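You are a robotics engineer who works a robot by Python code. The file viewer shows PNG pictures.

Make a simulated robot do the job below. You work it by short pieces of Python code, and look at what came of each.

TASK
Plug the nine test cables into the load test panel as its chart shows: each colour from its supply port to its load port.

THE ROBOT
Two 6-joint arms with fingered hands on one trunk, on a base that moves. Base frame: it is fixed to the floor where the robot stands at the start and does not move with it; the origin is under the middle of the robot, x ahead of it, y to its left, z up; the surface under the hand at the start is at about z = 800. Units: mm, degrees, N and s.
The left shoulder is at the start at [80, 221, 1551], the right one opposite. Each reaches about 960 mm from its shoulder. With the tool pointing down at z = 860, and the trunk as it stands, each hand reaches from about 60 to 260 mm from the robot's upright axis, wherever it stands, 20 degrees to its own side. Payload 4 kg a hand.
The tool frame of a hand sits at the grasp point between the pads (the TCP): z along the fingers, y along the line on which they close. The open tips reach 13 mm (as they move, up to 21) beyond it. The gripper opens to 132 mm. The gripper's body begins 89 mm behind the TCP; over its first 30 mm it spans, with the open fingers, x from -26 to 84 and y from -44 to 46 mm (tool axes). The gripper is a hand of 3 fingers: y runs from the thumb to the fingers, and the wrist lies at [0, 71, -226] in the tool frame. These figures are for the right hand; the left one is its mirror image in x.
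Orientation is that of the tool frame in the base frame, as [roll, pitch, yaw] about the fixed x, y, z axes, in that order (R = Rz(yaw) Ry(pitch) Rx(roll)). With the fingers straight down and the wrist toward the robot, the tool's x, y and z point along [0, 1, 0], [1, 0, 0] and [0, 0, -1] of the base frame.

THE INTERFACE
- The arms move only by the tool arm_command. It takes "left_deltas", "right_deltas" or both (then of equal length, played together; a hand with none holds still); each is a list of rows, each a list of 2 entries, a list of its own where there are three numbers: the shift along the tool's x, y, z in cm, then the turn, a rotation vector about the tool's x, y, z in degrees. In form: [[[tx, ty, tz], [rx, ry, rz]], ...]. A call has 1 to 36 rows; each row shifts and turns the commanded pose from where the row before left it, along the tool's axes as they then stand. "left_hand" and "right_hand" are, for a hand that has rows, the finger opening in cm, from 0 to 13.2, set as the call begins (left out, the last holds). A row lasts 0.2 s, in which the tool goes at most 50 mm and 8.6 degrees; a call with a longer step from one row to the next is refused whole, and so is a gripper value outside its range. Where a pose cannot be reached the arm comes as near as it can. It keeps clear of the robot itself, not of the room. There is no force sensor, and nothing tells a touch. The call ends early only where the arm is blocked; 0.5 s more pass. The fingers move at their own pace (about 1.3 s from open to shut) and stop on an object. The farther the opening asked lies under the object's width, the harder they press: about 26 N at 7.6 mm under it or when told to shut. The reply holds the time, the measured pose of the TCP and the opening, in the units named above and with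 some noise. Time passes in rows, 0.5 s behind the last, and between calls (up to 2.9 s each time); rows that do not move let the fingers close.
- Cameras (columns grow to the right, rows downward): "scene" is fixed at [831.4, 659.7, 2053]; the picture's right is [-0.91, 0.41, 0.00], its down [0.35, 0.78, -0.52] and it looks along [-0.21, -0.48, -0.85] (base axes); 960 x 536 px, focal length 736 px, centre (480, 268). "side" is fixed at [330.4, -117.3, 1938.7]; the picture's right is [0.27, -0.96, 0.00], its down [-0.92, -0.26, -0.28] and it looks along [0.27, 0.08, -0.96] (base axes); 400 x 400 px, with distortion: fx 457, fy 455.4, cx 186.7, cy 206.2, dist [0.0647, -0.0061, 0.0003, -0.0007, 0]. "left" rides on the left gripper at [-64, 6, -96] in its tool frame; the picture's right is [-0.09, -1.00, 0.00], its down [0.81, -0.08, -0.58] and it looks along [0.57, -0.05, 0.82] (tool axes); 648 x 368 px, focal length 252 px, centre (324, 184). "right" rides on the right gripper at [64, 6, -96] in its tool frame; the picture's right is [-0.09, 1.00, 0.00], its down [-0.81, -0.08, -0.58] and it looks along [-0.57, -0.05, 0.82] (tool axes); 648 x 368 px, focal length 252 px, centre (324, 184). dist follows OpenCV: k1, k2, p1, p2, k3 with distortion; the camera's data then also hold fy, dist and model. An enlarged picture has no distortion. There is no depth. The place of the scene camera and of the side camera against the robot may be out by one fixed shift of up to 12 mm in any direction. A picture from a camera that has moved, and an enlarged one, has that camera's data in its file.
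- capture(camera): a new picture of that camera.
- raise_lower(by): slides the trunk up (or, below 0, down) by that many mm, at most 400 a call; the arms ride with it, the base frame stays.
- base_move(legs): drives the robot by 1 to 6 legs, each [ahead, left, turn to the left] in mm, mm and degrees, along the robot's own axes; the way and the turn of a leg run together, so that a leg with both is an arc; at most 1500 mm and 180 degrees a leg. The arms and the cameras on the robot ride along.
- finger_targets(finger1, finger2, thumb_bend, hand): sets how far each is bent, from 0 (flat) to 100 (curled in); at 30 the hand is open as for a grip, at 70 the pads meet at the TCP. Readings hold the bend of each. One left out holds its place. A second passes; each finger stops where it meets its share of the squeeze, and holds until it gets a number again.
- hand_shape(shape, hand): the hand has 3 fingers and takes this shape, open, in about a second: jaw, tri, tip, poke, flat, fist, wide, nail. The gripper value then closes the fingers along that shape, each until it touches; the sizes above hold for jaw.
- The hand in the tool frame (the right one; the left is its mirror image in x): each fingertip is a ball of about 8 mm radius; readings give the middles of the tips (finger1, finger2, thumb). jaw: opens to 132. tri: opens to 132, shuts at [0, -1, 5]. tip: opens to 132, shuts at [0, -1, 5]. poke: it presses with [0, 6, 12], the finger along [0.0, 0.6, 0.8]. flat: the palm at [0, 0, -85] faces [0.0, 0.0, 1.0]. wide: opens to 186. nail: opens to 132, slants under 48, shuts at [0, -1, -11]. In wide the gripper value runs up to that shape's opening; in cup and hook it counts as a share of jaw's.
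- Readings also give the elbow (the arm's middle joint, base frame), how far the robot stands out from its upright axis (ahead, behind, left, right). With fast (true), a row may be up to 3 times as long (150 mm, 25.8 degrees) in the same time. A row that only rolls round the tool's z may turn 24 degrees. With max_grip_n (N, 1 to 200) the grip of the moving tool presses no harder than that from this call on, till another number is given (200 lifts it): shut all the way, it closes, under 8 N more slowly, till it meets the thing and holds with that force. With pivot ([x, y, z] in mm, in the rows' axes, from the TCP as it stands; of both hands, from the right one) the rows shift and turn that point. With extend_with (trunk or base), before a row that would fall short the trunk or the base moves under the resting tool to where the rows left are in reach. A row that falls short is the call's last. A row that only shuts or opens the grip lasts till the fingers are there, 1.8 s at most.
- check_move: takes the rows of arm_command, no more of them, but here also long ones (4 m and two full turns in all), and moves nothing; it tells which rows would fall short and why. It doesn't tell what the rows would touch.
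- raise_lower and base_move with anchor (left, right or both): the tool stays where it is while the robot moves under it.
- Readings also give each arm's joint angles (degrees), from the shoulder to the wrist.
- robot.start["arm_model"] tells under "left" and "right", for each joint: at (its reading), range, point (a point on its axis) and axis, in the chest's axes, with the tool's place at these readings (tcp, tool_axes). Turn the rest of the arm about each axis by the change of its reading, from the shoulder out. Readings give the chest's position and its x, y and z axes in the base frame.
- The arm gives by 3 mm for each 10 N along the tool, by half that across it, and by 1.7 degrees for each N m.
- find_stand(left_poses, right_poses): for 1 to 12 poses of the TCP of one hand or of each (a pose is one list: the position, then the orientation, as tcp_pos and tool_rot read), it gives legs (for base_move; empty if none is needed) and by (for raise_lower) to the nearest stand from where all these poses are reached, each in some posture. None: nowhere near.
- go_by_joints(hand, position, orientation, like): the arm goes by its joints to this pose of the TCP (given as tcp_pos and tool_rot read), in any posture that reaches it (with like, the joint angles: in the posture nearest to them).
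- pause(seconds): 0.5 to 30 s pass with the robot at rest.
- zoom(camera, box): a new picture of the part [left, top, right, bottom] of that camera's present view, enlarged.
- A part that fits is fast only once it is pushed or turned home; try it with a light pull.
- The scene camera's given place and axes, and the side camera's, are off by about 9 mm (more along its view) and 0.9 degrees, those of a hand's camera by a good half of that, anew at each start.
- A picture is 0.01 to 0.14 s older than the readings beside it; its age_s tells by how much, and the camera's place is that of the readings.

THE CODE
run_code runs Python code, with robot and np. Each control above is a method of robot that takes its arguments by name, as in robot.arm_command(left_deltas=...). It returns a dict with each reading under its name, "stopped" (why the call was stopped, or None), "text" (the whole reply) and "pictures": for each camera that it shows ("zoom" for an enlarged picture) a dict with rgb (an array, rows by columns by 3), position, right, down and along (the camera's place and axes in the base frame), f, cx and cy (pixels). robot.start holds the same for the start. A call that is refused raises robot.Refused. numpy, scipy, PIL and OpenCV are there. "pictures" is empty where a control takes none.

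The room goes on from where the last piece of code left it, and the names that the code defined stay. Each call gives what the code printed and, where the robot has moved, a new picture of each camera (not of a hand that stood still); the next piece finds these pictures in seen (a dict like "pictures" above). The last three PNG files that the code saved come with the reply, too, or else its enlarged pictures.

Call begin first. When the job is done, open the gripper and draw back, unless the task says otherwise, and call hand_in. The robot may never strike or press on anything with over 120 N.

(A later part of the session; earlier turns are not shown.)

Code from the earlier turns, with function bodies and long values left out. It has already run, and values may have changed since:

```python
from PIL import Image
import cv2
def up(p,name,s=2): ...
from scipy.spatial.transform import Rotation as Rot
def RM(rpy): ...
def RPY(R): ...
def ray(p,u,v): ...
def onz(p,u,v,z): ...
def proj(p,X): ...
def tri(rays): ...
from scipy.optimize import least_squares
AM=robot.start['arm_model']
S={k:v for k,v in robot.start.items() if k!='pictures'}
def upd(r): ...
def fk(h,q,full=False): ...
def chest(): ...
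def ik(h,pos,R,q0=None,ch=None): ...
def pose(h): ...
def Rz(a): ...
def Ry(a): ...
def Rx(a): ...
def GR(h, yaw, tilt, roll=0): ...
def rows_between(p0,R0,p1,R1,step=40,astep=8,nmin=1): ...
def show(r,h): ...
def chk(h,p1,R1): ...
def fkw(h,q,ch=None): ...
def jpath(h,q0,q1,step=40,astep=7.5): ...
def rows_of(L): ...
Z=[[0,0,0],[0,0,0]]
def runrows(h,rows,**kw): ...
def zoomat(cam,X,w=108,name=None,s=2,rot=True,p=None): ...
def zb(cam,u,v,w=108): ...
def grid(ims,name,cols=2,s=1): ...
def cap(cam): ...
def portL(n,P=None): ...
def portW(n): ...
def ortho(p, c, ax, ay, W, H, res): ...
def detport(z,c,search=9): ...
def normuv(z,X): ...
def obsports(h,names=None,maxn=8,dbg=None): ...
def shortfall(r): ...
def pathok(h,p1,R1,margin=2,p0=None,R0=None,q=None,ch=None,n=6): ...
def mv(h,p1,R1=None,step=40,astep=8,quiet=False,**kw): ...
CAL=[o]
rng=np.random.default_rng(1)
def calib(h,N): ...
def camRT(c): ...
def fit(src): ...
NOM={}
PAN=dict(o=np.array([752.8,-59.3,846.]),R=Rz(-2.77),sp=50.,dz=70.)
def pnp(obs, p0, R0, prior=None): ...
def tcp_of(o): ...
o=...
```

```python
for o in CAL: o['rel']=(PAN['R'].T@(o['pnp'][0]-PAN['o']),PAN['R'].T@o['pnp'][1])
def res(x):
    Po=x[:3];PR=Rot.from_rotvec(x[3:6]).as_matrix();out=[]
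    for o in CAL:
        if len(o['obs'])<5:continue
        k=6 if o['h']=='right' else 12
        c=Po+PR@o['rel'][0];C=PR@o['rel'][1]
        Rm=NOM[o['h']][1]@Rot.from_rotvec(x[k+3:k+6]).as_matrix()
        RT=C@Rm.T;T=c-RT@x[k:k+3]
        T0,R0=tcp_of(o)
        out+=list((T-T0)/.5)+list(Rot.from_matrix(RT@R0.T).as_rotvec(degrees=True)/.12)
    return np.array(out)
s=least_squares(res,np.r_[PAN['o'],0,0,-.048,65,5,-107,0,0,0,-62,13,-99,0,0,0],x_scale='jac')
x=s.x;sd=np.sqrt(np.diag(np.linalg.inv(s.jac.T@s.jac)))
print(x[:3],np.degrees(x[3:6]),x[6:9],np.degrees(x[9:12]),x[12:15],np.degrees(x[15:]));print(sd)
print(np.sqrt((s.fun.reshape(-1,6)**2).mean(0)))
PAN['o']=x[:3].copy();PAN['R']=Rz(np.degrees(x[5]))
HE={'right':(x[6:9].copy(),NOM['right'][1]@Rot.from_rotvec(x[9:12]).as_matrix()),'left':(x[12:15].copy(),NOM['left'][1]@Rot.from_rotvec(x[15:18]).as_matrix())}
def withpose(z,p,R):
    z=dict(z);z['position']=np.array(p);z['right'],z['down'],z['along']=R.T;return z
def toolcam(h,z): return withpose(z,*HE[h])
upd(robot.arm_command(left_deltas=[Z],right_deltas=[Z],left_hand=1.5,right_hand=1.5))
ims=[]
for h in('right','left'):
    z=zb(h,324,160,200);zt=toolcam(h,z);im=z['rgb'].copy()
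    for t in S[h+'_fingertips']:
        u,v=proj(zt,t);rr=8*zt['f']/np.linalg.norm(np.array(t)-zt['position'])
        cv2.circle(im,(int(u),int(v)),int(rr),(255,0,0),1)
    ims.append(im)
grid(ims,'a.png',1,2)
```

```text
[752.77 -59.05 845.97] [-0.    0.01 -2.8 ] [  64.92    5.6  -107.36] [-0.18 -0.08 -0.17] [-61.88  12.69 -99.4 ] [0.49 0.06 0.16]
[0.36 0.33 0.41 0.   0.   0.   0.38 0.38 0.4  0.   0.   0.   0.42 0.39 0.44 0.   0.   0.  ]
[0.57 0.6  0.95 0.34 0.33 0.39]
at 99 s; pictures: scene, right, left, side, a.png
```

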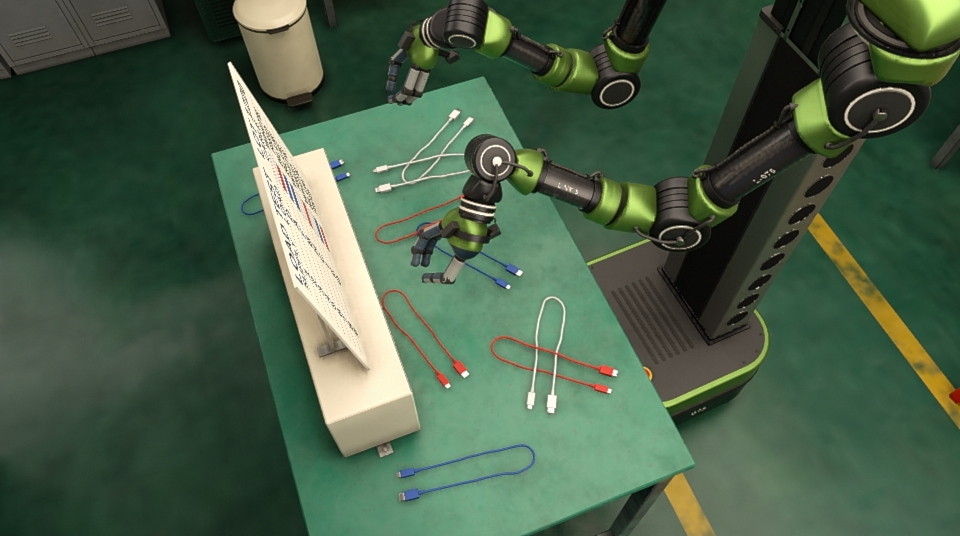

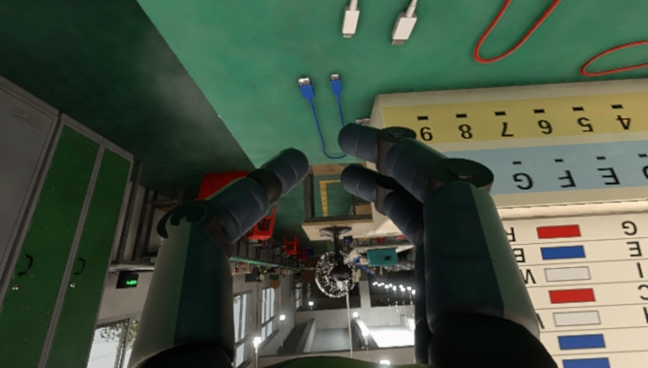

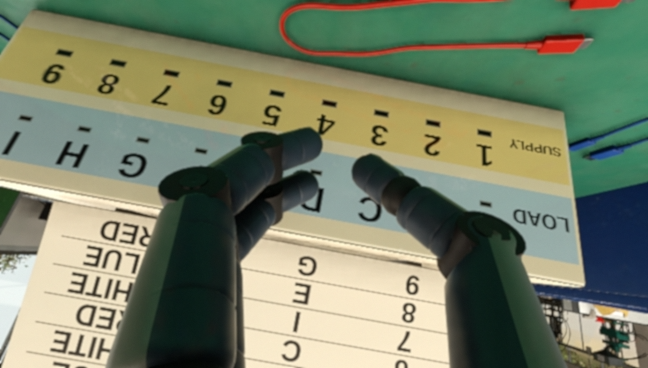

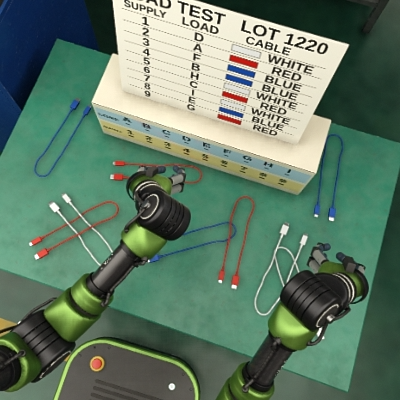

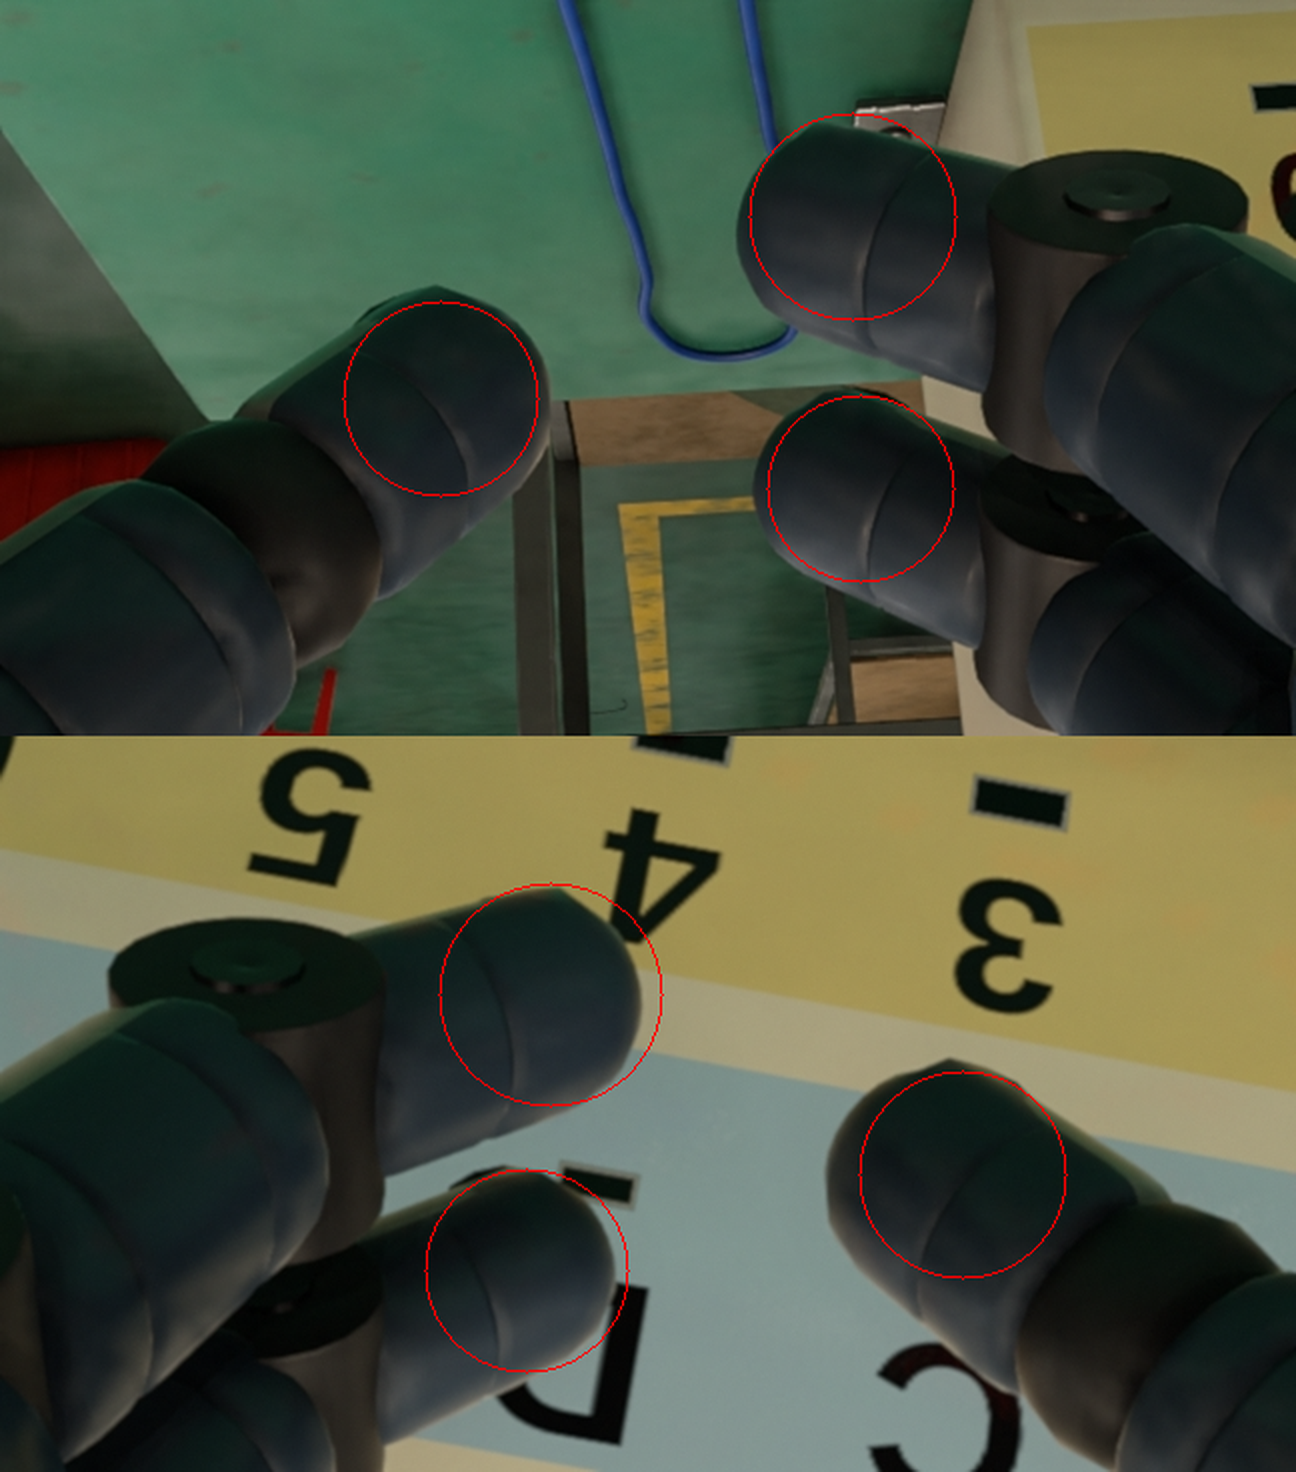

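```python
def tcp_est(h,z):
    return tcp_of(dict(h=h,pose=pose(h),cam=z))
def fixcam(h,z):
    T,R=tcp_est(h,z); z=withpose(z,T+R@HE[h][0],R@HE[h][1]); z['T']=(T,R); return z
def wide(h): return fixcam(h,cap(h))
def campose(h):
    T,R=pose(h); return dict(position=T+R@HE[h][0],right=(R@HE[h][1])[:,0],down=(R@HE[h][1])[:,1],along=(R@HE[h][1])[:,2],f=251.8,cx=324.,cy=184.)
def zat(h,X,w=108):
    u,v=proj(campose(h),X); return fixcam(h,zb(h,u,v,w))
def topview(z,c,W=80,H=80,res=.1,gridmm=10,ang=0):
    # image up = +x (rotated by ang), image right = -y
    R=Rz(ang);im,X=ortho(z,c,-R[:,1],-R[:,0],W,H,res);im=im.copy()
    if gridmm:
        for k in np.arange(-200,201,gridmm):
            u=int(round(im.shape[1]/2+k/res));v=int(round(im.shape[0]/2+k/res))
            if 0<=u<im.shape[1]: im[::4,u]=(255,255,0) if k else (0,255,255)
            if 0<=v<im.shape[0]: im[v,::4]=(255,255,0) if k else (0,255,255)
    return im
upd(robot.arm_command(left_deltas=[Z],left_hand=10))
print(onz(seen['scene'],461,370,805),onz(seen['scene'],444,381,805))
print(pathok('left',[660,110,900],GR('left',25,5)))
mv('left',[640,130,900],GR('left',25,15))
pA=wide('left');up(pA,'a.png')
```

```text
[642.67 150.97 805.  ] [679.36 158.21 805.  ]
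(False, array([ -21.51,   34.21,    0.  ,   73.96,  -40.98, -115.  ,  -62.02]))
!! None ['left hand out of reach, approached as far as the arm can: row 4 (row 4: joint 5 at its end (1 is at the shoulder); short by 8.0 mm and 3.0 degrees)']
 t 101.3 left [646.2  98.1 911. ] [176.7 -21.3  19.2] w 98.8 stop None
at 101 s; pictures: scene, left, side, a.png
```

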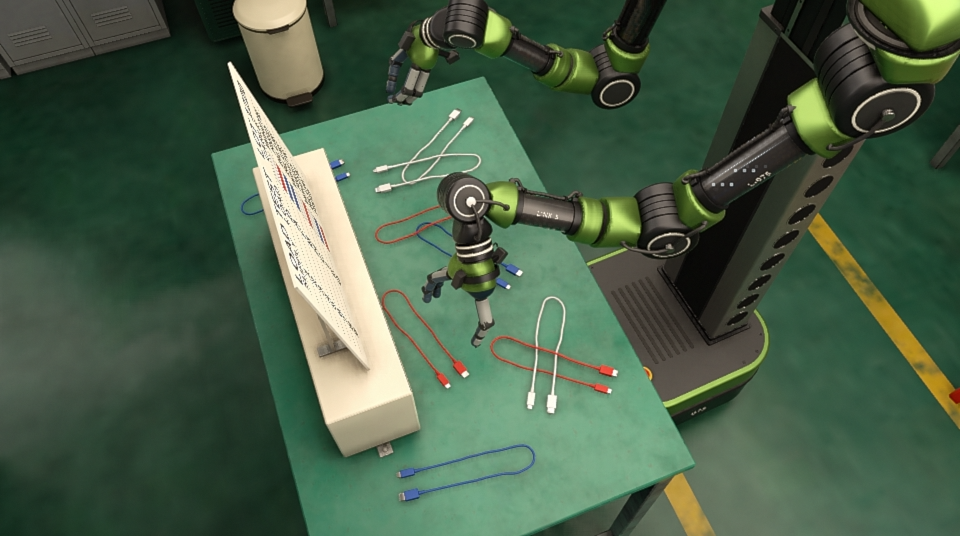

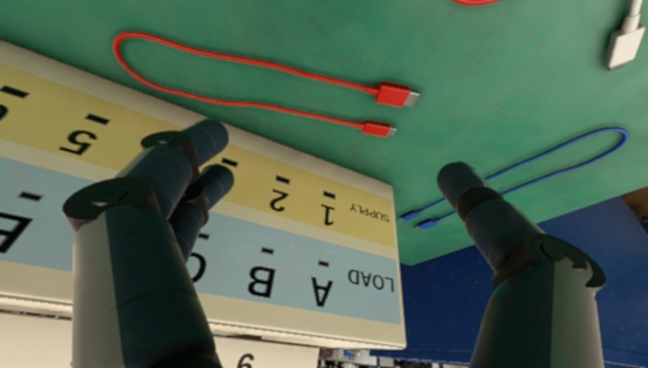

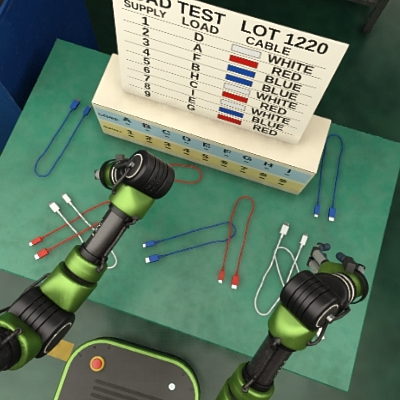

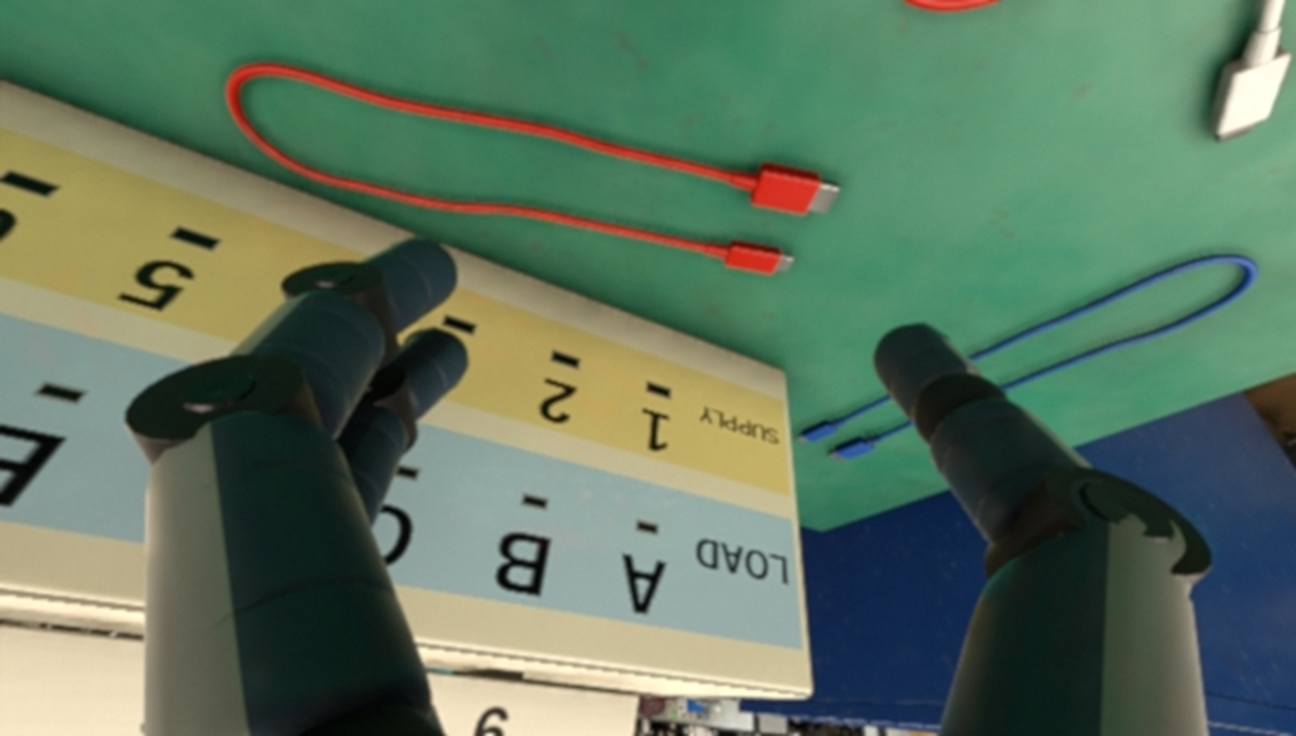

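```python
cA=onz(pA,395,95,805);cC=onz(pA,378,129,805);print(cA,cC)
zA1=zat('left',cA,80);zC1=zat('left',cC,80)
tgt=([650,230,860],GR('left',-80,20))
print(pathok('left',[640,230,920],GR('left',-40,30)))
mv('left',[640,230,920],GR('left',-40,30))
print(pathok('left',*tgt));mv('left',*tgt)
zA2=zat('left',cA,80);zC2=zat('left',cC,80)
up(zA1,'a.png');up(zA2,'b.png');grid([zC1,zC2],'c.png',1,2)
```

```text
[659.08 148.81 805.  ] [695.91 156.75 805.  ]
(True, array([   3.85,   11.09,    0.  ,  105.91,  -12.13,  -70.1 , -123.53]))
 t 103.9 left [640.3 230.2 919.3] [-180.   -30.   -40.3] w 98.8 stop None
(False, array([   8.46,   18.55,    0.  ,   88.25,   15.4 ,  -65.64, -172.  ]))
 t 105.6 left [650.1 228.8 861.3] [-180.   -19.7  -79.8] w 98.8 stop None
at 106 s; pictures: scene, left, side, a.png, b.png, c.png
```

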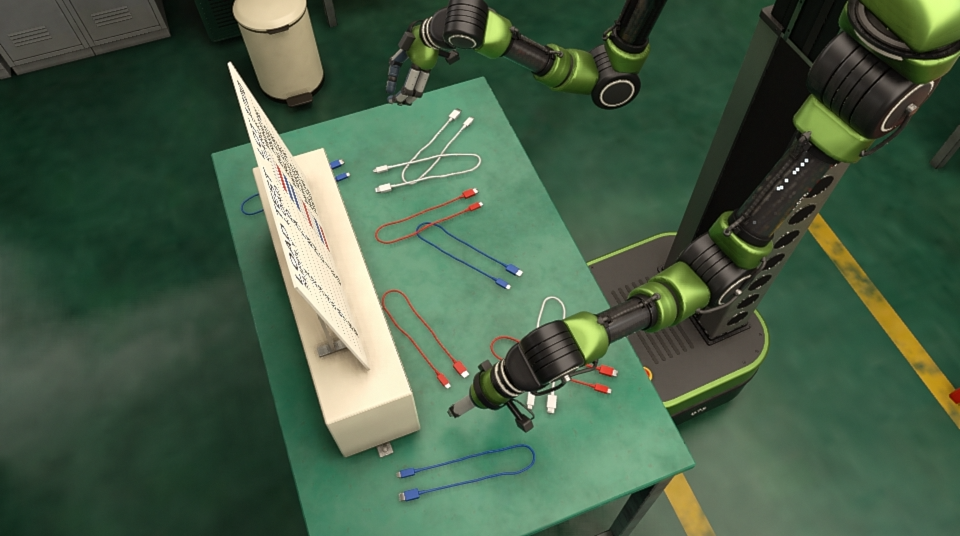

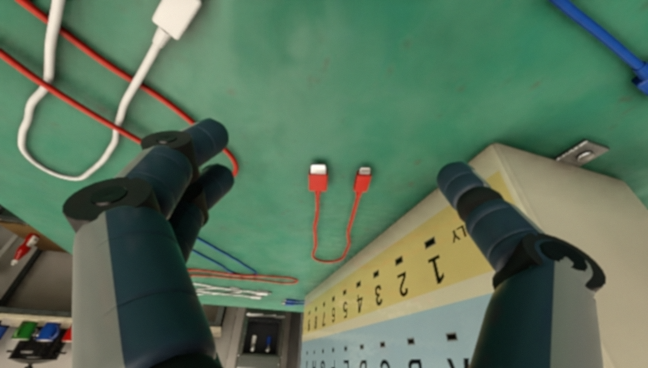

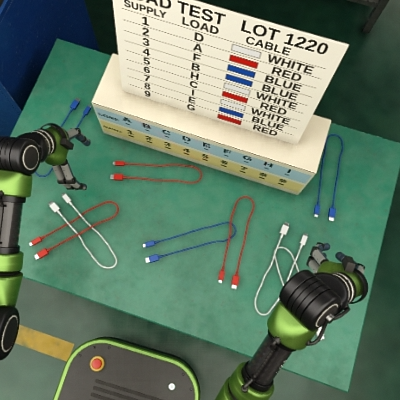

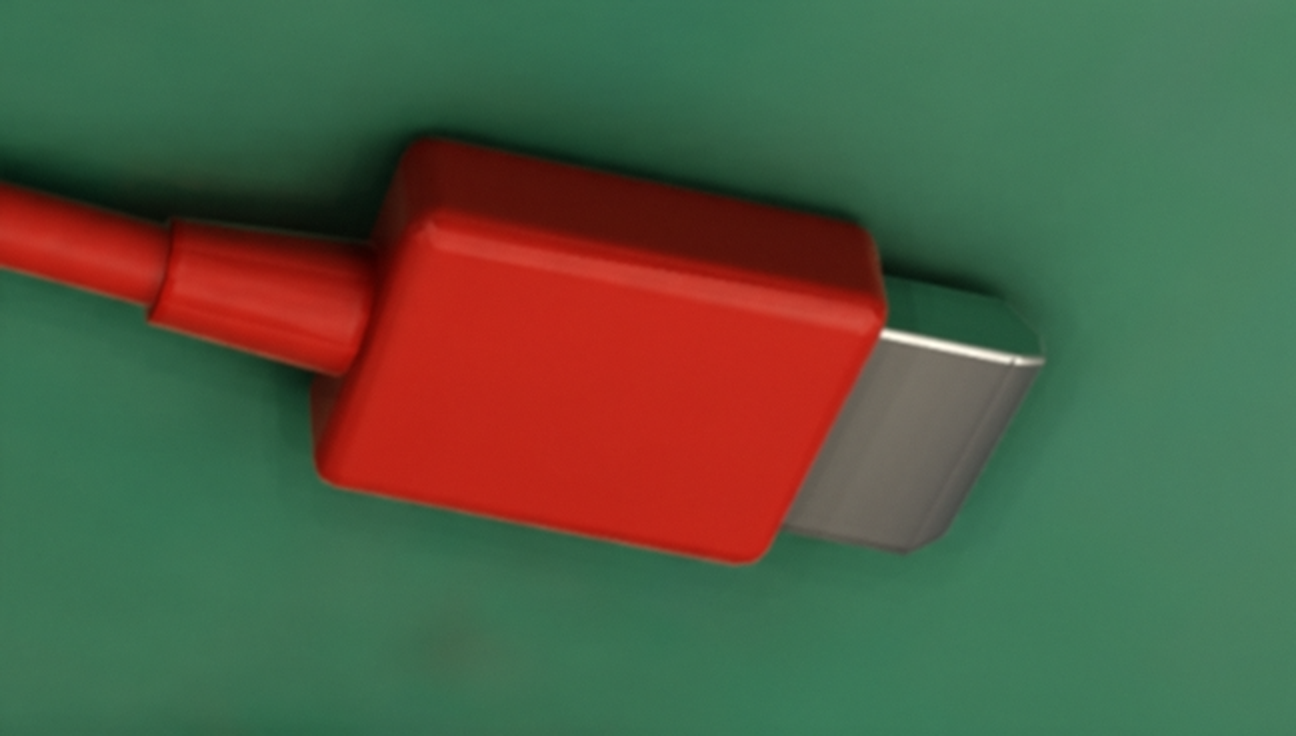

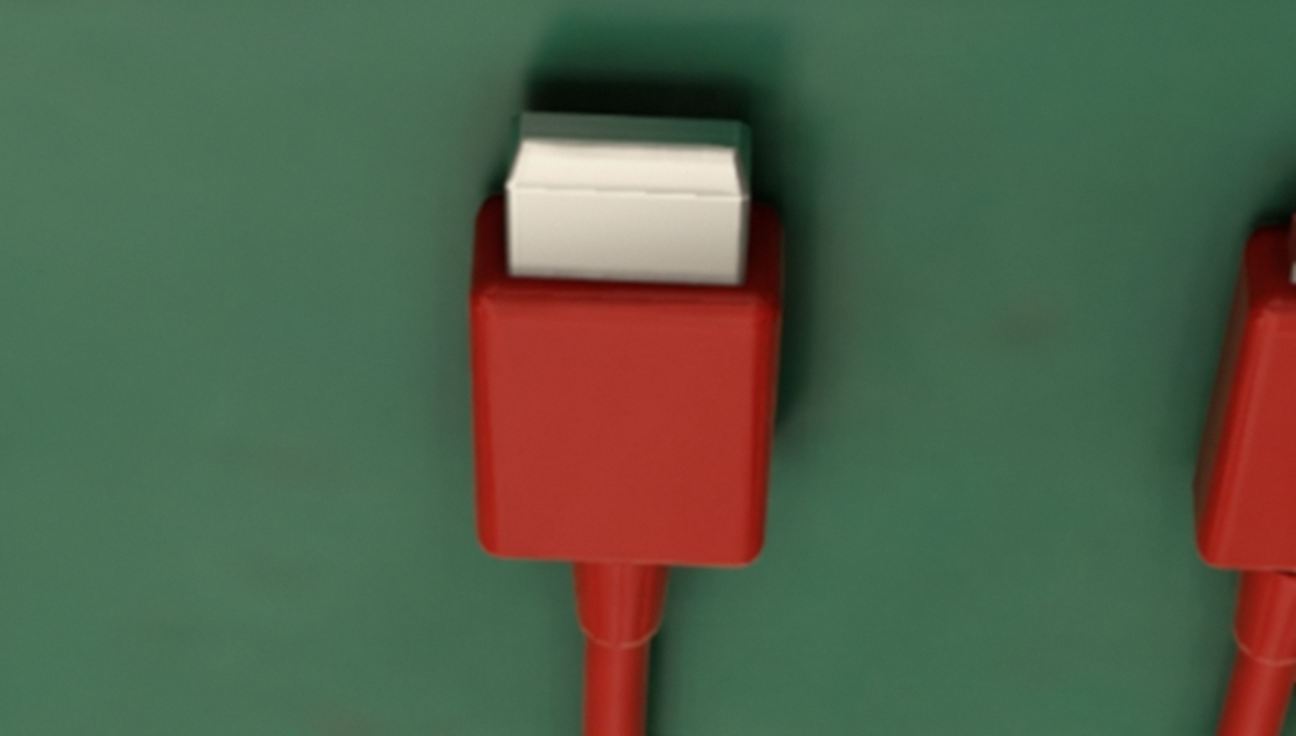

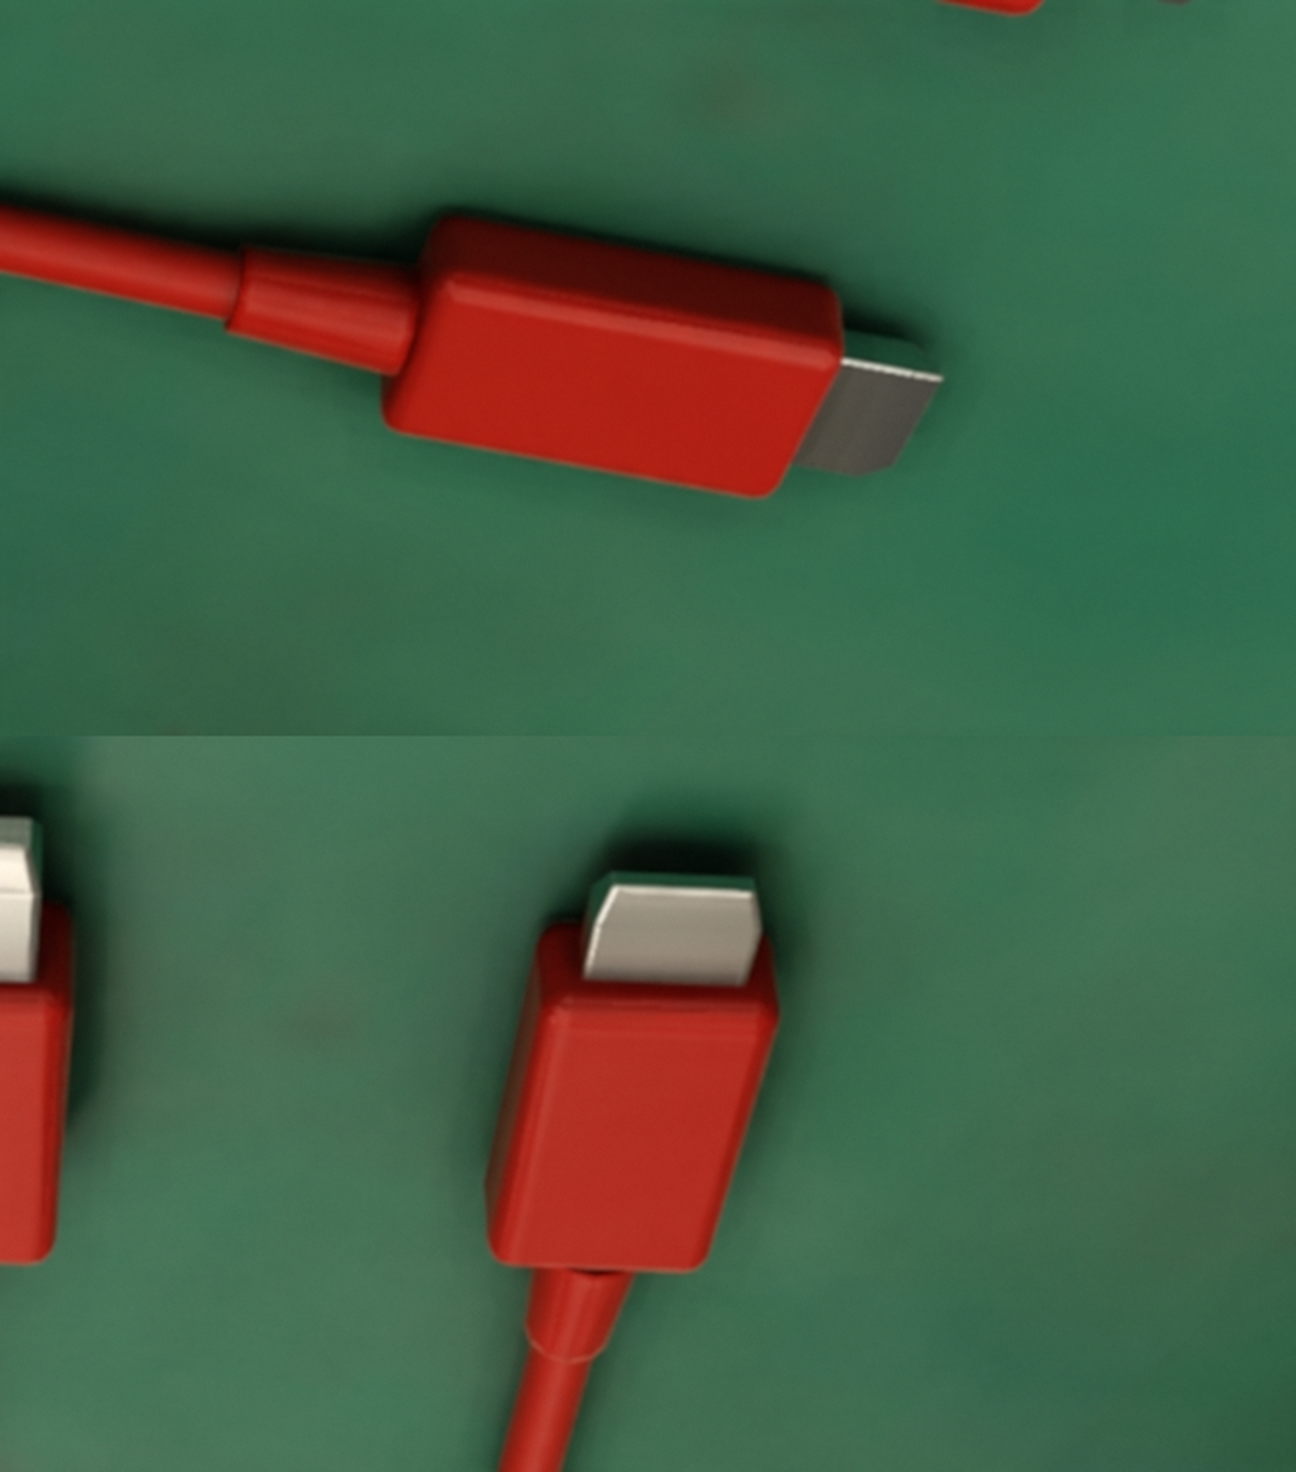

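```python
def T2(z1,a,z2,b,o2=0): return tri([ray(z1,a[0]/2,a[1]/2),ray(z2,b[0]/2,(b[1]-o2)/2)])
for nm,a,b in [('near rear',(428,222),(484,552)),('near front',(880,318),(478,298)),('far front',(755,562),(778,306)),('far rear',(318,476),(760,560)),('bot near front',(874,222),(480,197)),('tip top near',(1016,360),(510,185)),('tip top far',(908,552),(745,196)),('end top near',(1042,360),(523,142)),('end top far',(945,535),(735,148))]:
    print(nm,*T2(zA1,a,zA2,b))
for nm,a,b in [('near rear',(450,283),(498,1262)),('near front',(838,355),(552,1008)),('far front',(770,497),(778,1008)),('far rear',(388,425),(706,1270)),('bot near front',(836,288),(540,923)),('end top near',(940,378),(615,887)),('end top far',(890,466),(750,893))]:
    print(nm,*T2(zC1,a,zC2,b,736))
grid([topview(zA1,[659,149,808],50,60,gridmm=5),topview(zA2,[659,149,808],50,60,gridmm=5),topview(zC1,[696,157,806.5],50,60,gridmm=5),topview(zC2,[696,157,806.5],50,60,gridmm=5)],'a.png')
```

```text
near rear [654.25 133.63 808.54] [0.42, 0.42]
near front [649.21 155.57 808.41] [0.54, 0.54]
far front [663.71 159.23 808.17] [0.31, 0.31]
far rear [669.   136.91 808.15] [0.33, 0.33]
bot near front [648.72 155.56 801.79] [0.34, 0.34]
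tip top near [648.96 163.44 807.23] [0.46, 0.46]
tip top far [660.19 166.07 807.3 ] [0.45, 0.45]
end top near [649.1  165.31 805.93] [0.45, 0.45]
end top far [659.23 167.84 805.94] [0.53, 0.53]
near rear [692.94 142.84 807.4 ] [0.36, 0.36]
near front [687.76 164.67 807.12] [0.5, 0.5]
far front [698.78 167.73 806.89] [0.5, 0.5]
far rear [704.11 145.31 807.15] [0.22, 0.22]
bot near front [687.42 164.78 801.84] [0.6, 0.6]
end top near [688.32 172.06 804.85] [0.47, 0.47]
end top far [694.99 173.54 804.92] [0.61, 0.61]
at 106 s; pictures: a.png
```

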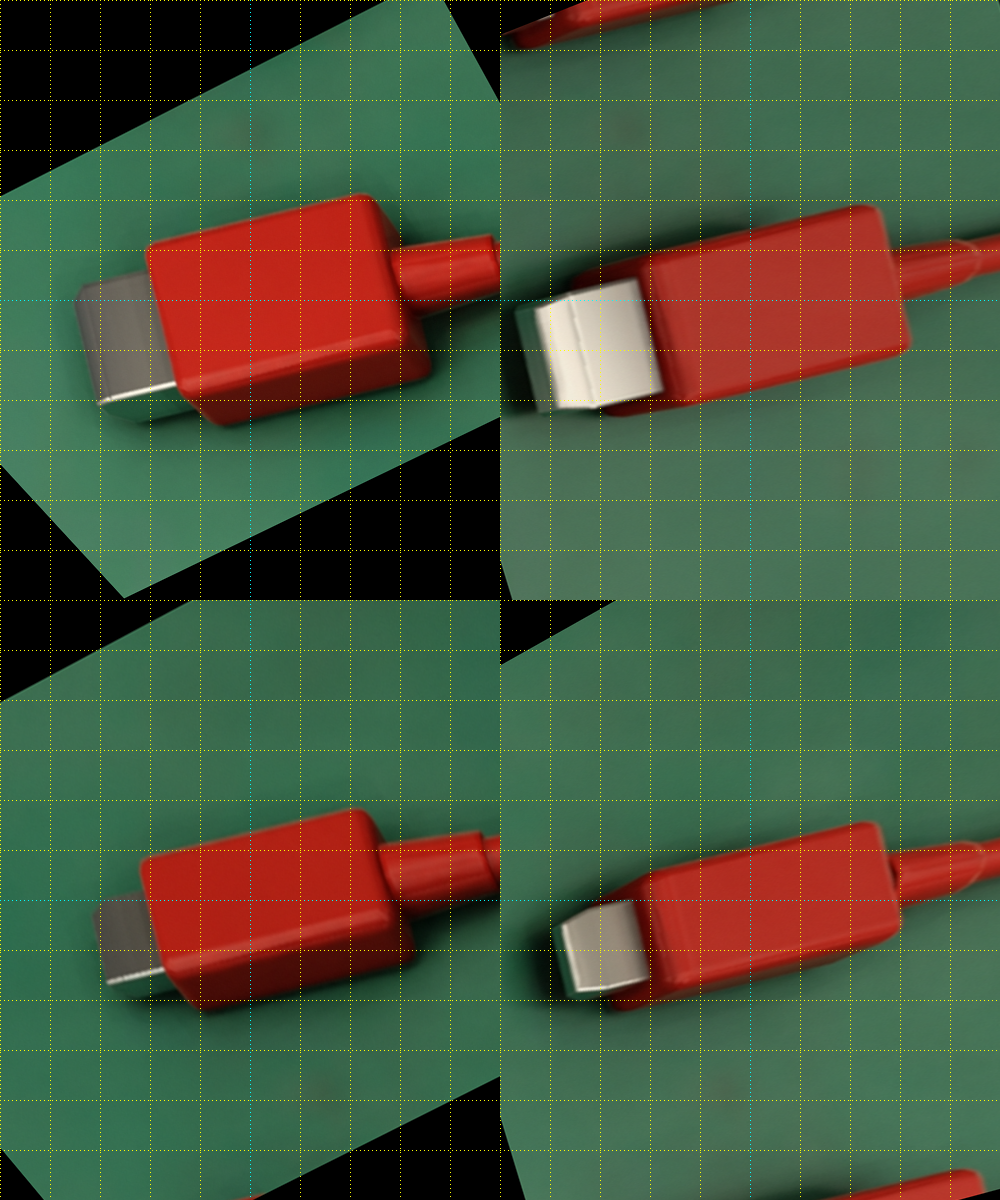

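```python
mv('left',[600,230,960],GR('left',-70,35))
print(pathok('right',[600,-150,950],GR('right',40,20)))
mv('right',[600,-150,950],GR('right',40,20))
print(pathok('right',[600,20,920],GR('right',80,0)))
mv('right',[600,20,920],GR('right',80,0))
print(pathok('left',[600,150,900],GR('left',-75,45)))
upd(robot.hand_shape(shape='nail',hand='right'))
r=upd(robot.arm_command(right_deltas=[Z],right_hand=2.4)); print(r['right_grip_width'],r['right_fingertips'],r['right_bend'])
```

```text
t 106.7 left [598.5 231.9 960.4] [-180.   -35.1  -70.2] w 98.8 stop None
(True, array([ -10.32,   13.13,    0.  ,  111.92,  -25.39,  -88.18, -120.13]))
 t 108.5 right [ 600.1 -149.1  949.2] [ 179.9   19.9 -140.2] w 15.1 stop None
(True, array([ -29.16,   25.45,    0.  ,   90.41,  -24.07,  -83.49, -145.11]))
 t 111.1 right [599.8  19.1 919.1] [-180.     0.1  -99.8] w 15.1 stop None
(True, array([   8.77,    6.62,    0.  ,  102.21,   32.36,  -61.  , -159.85]))
23.3 [[11.2, 19.6, -9.9], [-11.9, 19.8, -10.0], [0.0, -20.9, -11.3]] [68.0, 68.0, 48.0]
at 115 s; pictures: scene, right, left, side
```

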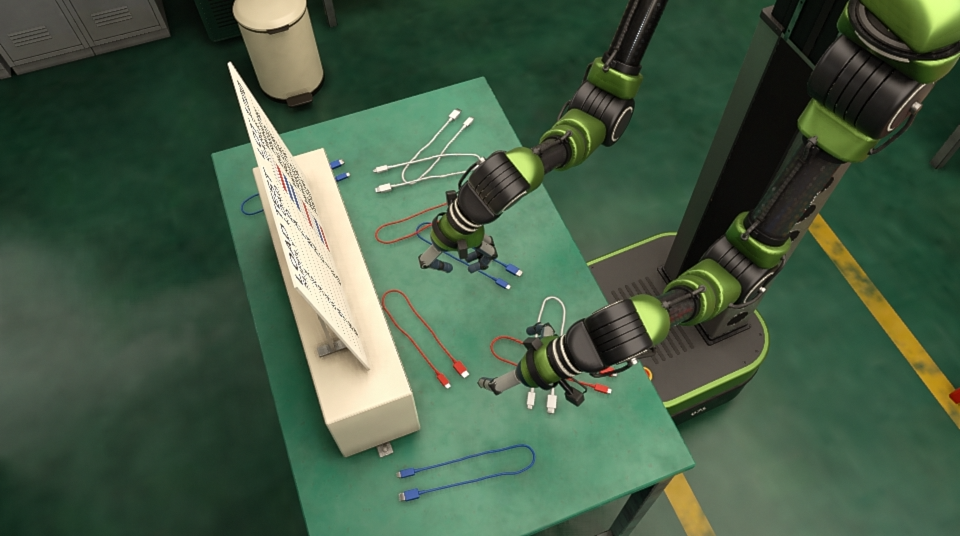

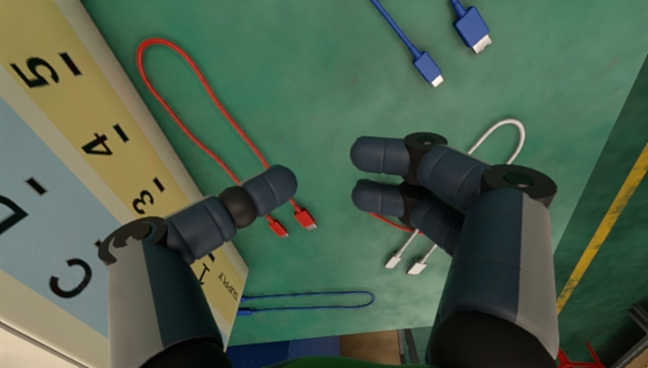

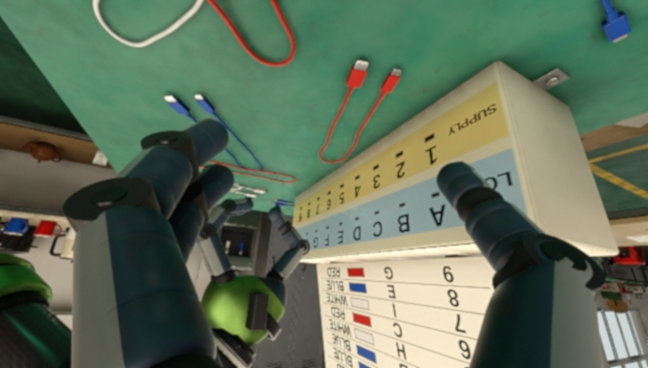

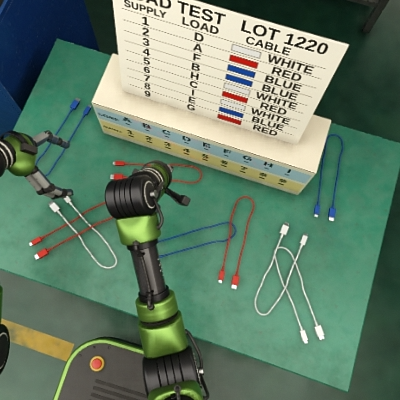

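```python
mv('left',[620,150,900],GR('left',-80,45))
def planeview(z,c,ax,ay,W,H,res=.1,gridmm=10):
    im,X=ortho(z,c,ax,ay,W,H,res);im=im.copy()
    if gridmm:
        for k in np.arange(-200,201,gridmm):
            u=int(round(im.shape[1]/2+k/res));v=int(round(im.shape[0]/2+k/res))
            if 0<=u<im.shape[1]: im[::4,u]=(255,255,0) if k else (0,255,255)
            if 0<=v<im.shape[0]: im[v,::4]=(255,255,0) if k else (0,255,255)
    return im
def gam(im,g=0.6): return (255*(im/255.)**g).astype(np.uint8)
T,R=pose('right')
z=zat('left',T+R@[0,0,-15],160)
print(R.T@(z['position']-T))
Image.fromarray(gam(planeview(z,T+R@[-6,0,-10],-R[:,1],R[:,2],130,70,.1))).save('a.png')
z=zat('left',T+R@[0,0,-60],330)
Image.fromarray(gam(planeview(z,T+R@[-6,0,-50],-R[:,1],R[:,2],220,150,.2))).save('b.png')
```

```text
t 116.5 left [619.4 149.8 898.8] [-179.9  -45.   -79.8] w 98.8 stop None
[-233.82   53.79   -5.35]
at 116 s; pictures: scene, left, side, a.png, b.png
```

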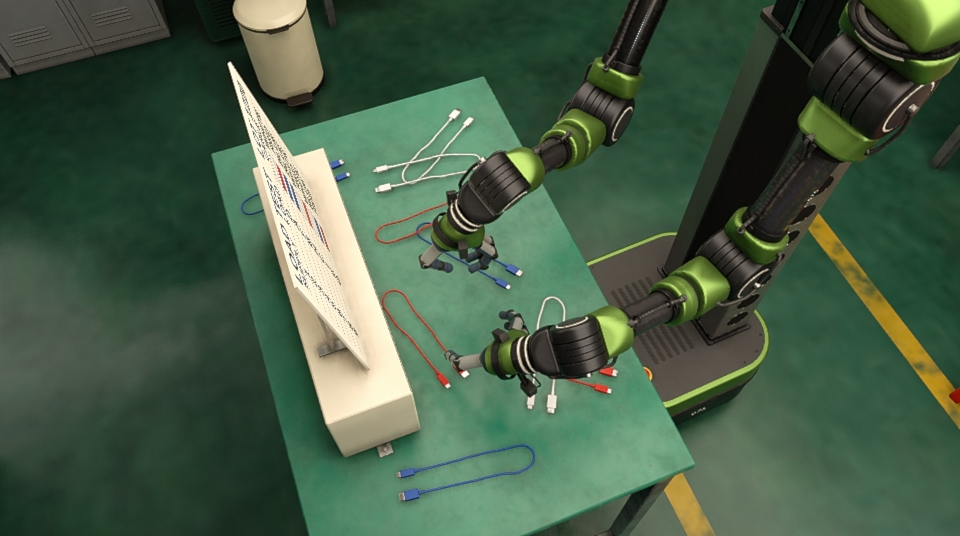

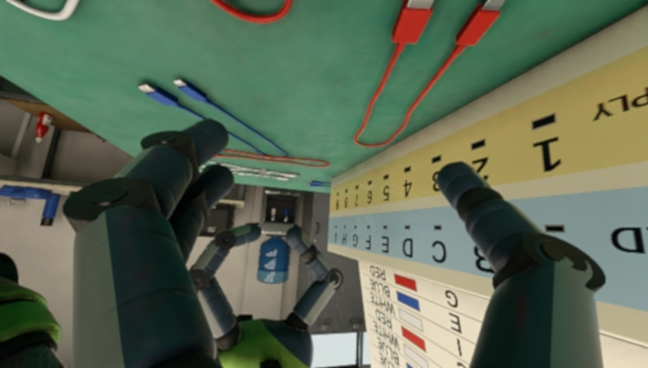

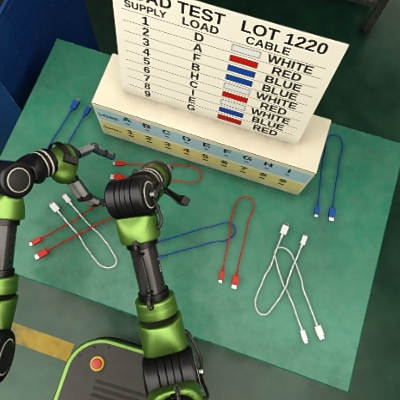

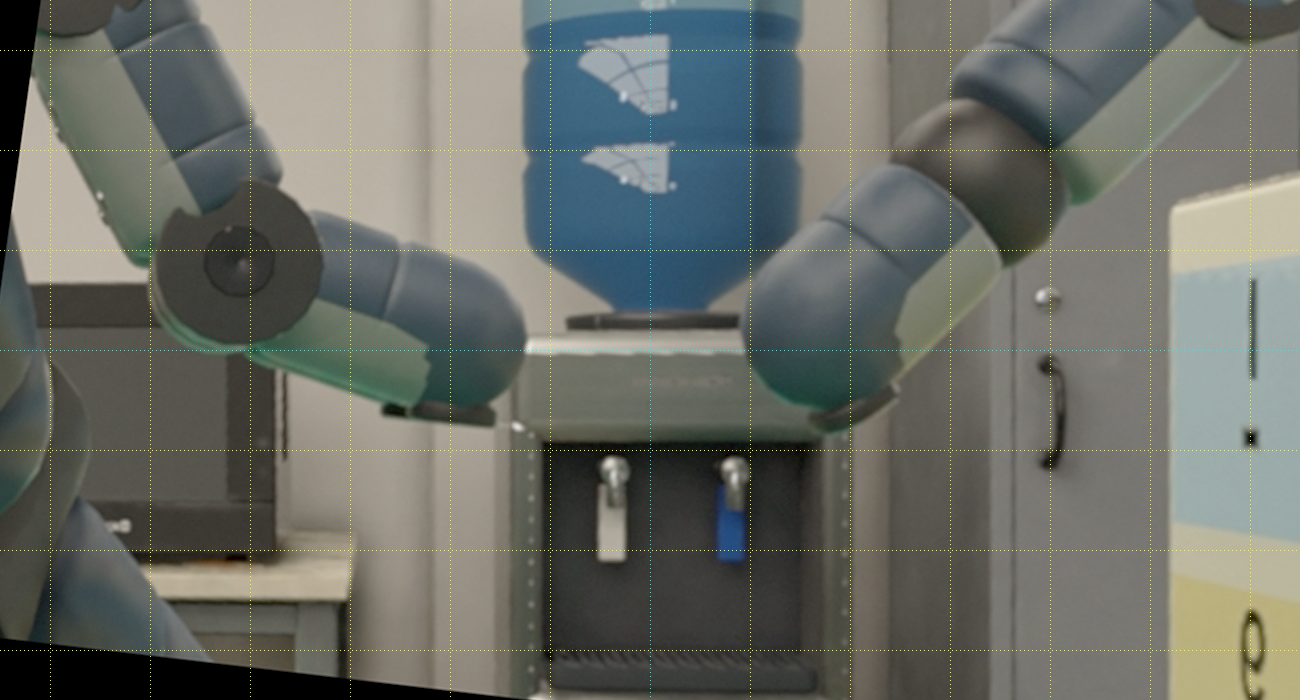

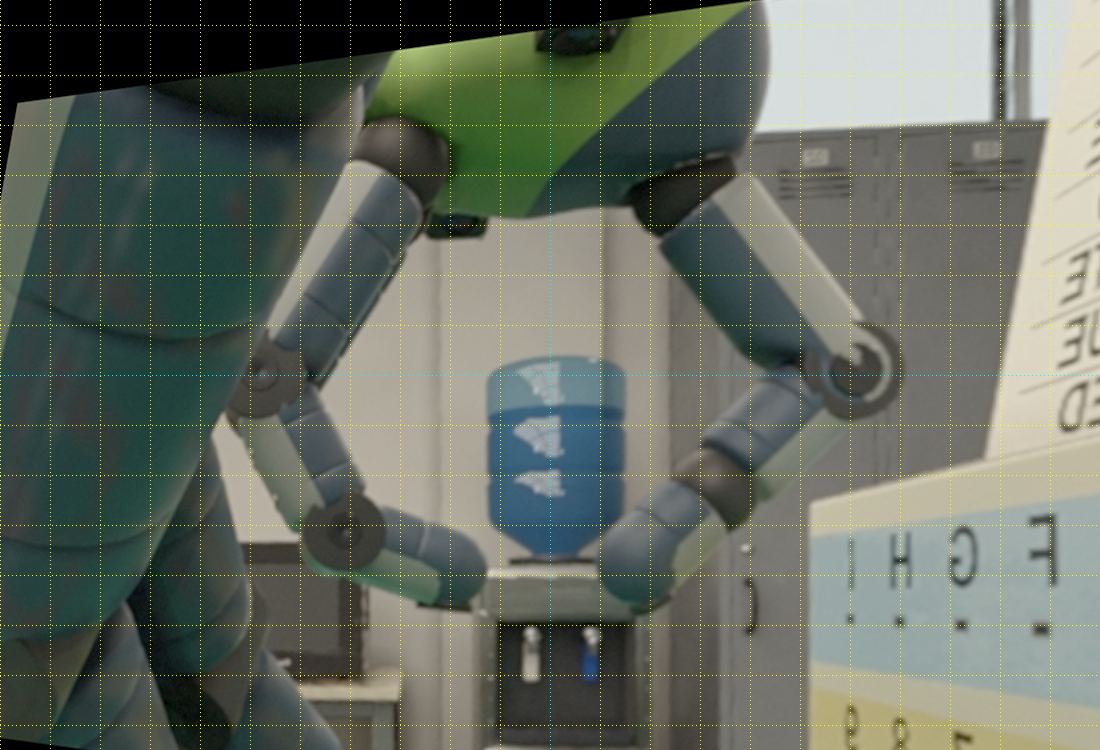

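```python
def ft(h,**k):
    r=upd(robot.finger_targets(hand=h,**k)); return r
def pf(h): print(S[h+'_bend'],S[h+'_fingertips'],S[h+'_grip_width'],S[h+'_shape'])
ims=[]
def prof():
    T,R=pose('right');z=zat('left',T+R@[0,0,-40],330)
    ims.append(gam(planeview(z,T+R@[-6,0,-35],-R[:,1],R[:,2],200,130,.33)))
ft('right',finger2=100);pf('right');prof()
ft('right',finger1=62,thumb_bend=62);pf('right');prof()
ft('right',finger1=66,thumb_bend=66,finger2=90);pf('right');prof()
ft('right',finger1=70,thumb_bend=55,finger2=80);pf('right');prof()
ft('right',finger1=75,thumb_bend=45,finger2=0);pf('right');prof()
ft('right',finger1=50,thumb_bend=75,finger2=15);pf('right');prof()
grid(ims,'a.png')
```

```text
[68.0, 97.0, 48.0] [[11.2, 19.6, -9.9], [-11.7, -18.4, -39.7], [0.0, -20.9, -11.3]] 28.0 fingers
[62.0, 100.0, 61.0] [[11.7, 21.4, 4.8], [-12.1, -22.2, -44.1], [0.0, -21.1, 3.9]] 29.2 fingers
[66.0, 91.0, 65.0] [[12.0, 15.4, 5.1], [-12.7, -18.8, -27.4], [0.6, -17.6, 4.5]] 18.5 fingers
[70.0, 81.0, 55.0] [[12.4, 8.7, 5.0], [-11.8, -9.7, -10.0], [0.2, -34.6, 3.8]] 28.4 fingers
[75.0, 39.0, 45.0] [[11.2, -0.3, 0.1], [-12.0, 59.4, 7.0], [-0.3, -50.5, 3.5]] 36.1 fingers
[54.0, 16.0, 75.0] [[12.1, 34.9, 5.6], [-11.8, 87.9, -2.0], [0.1, -5.0, 1.7]] 26.6 fingers
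at 124 s; pictures: scene, right, side, a.png
```

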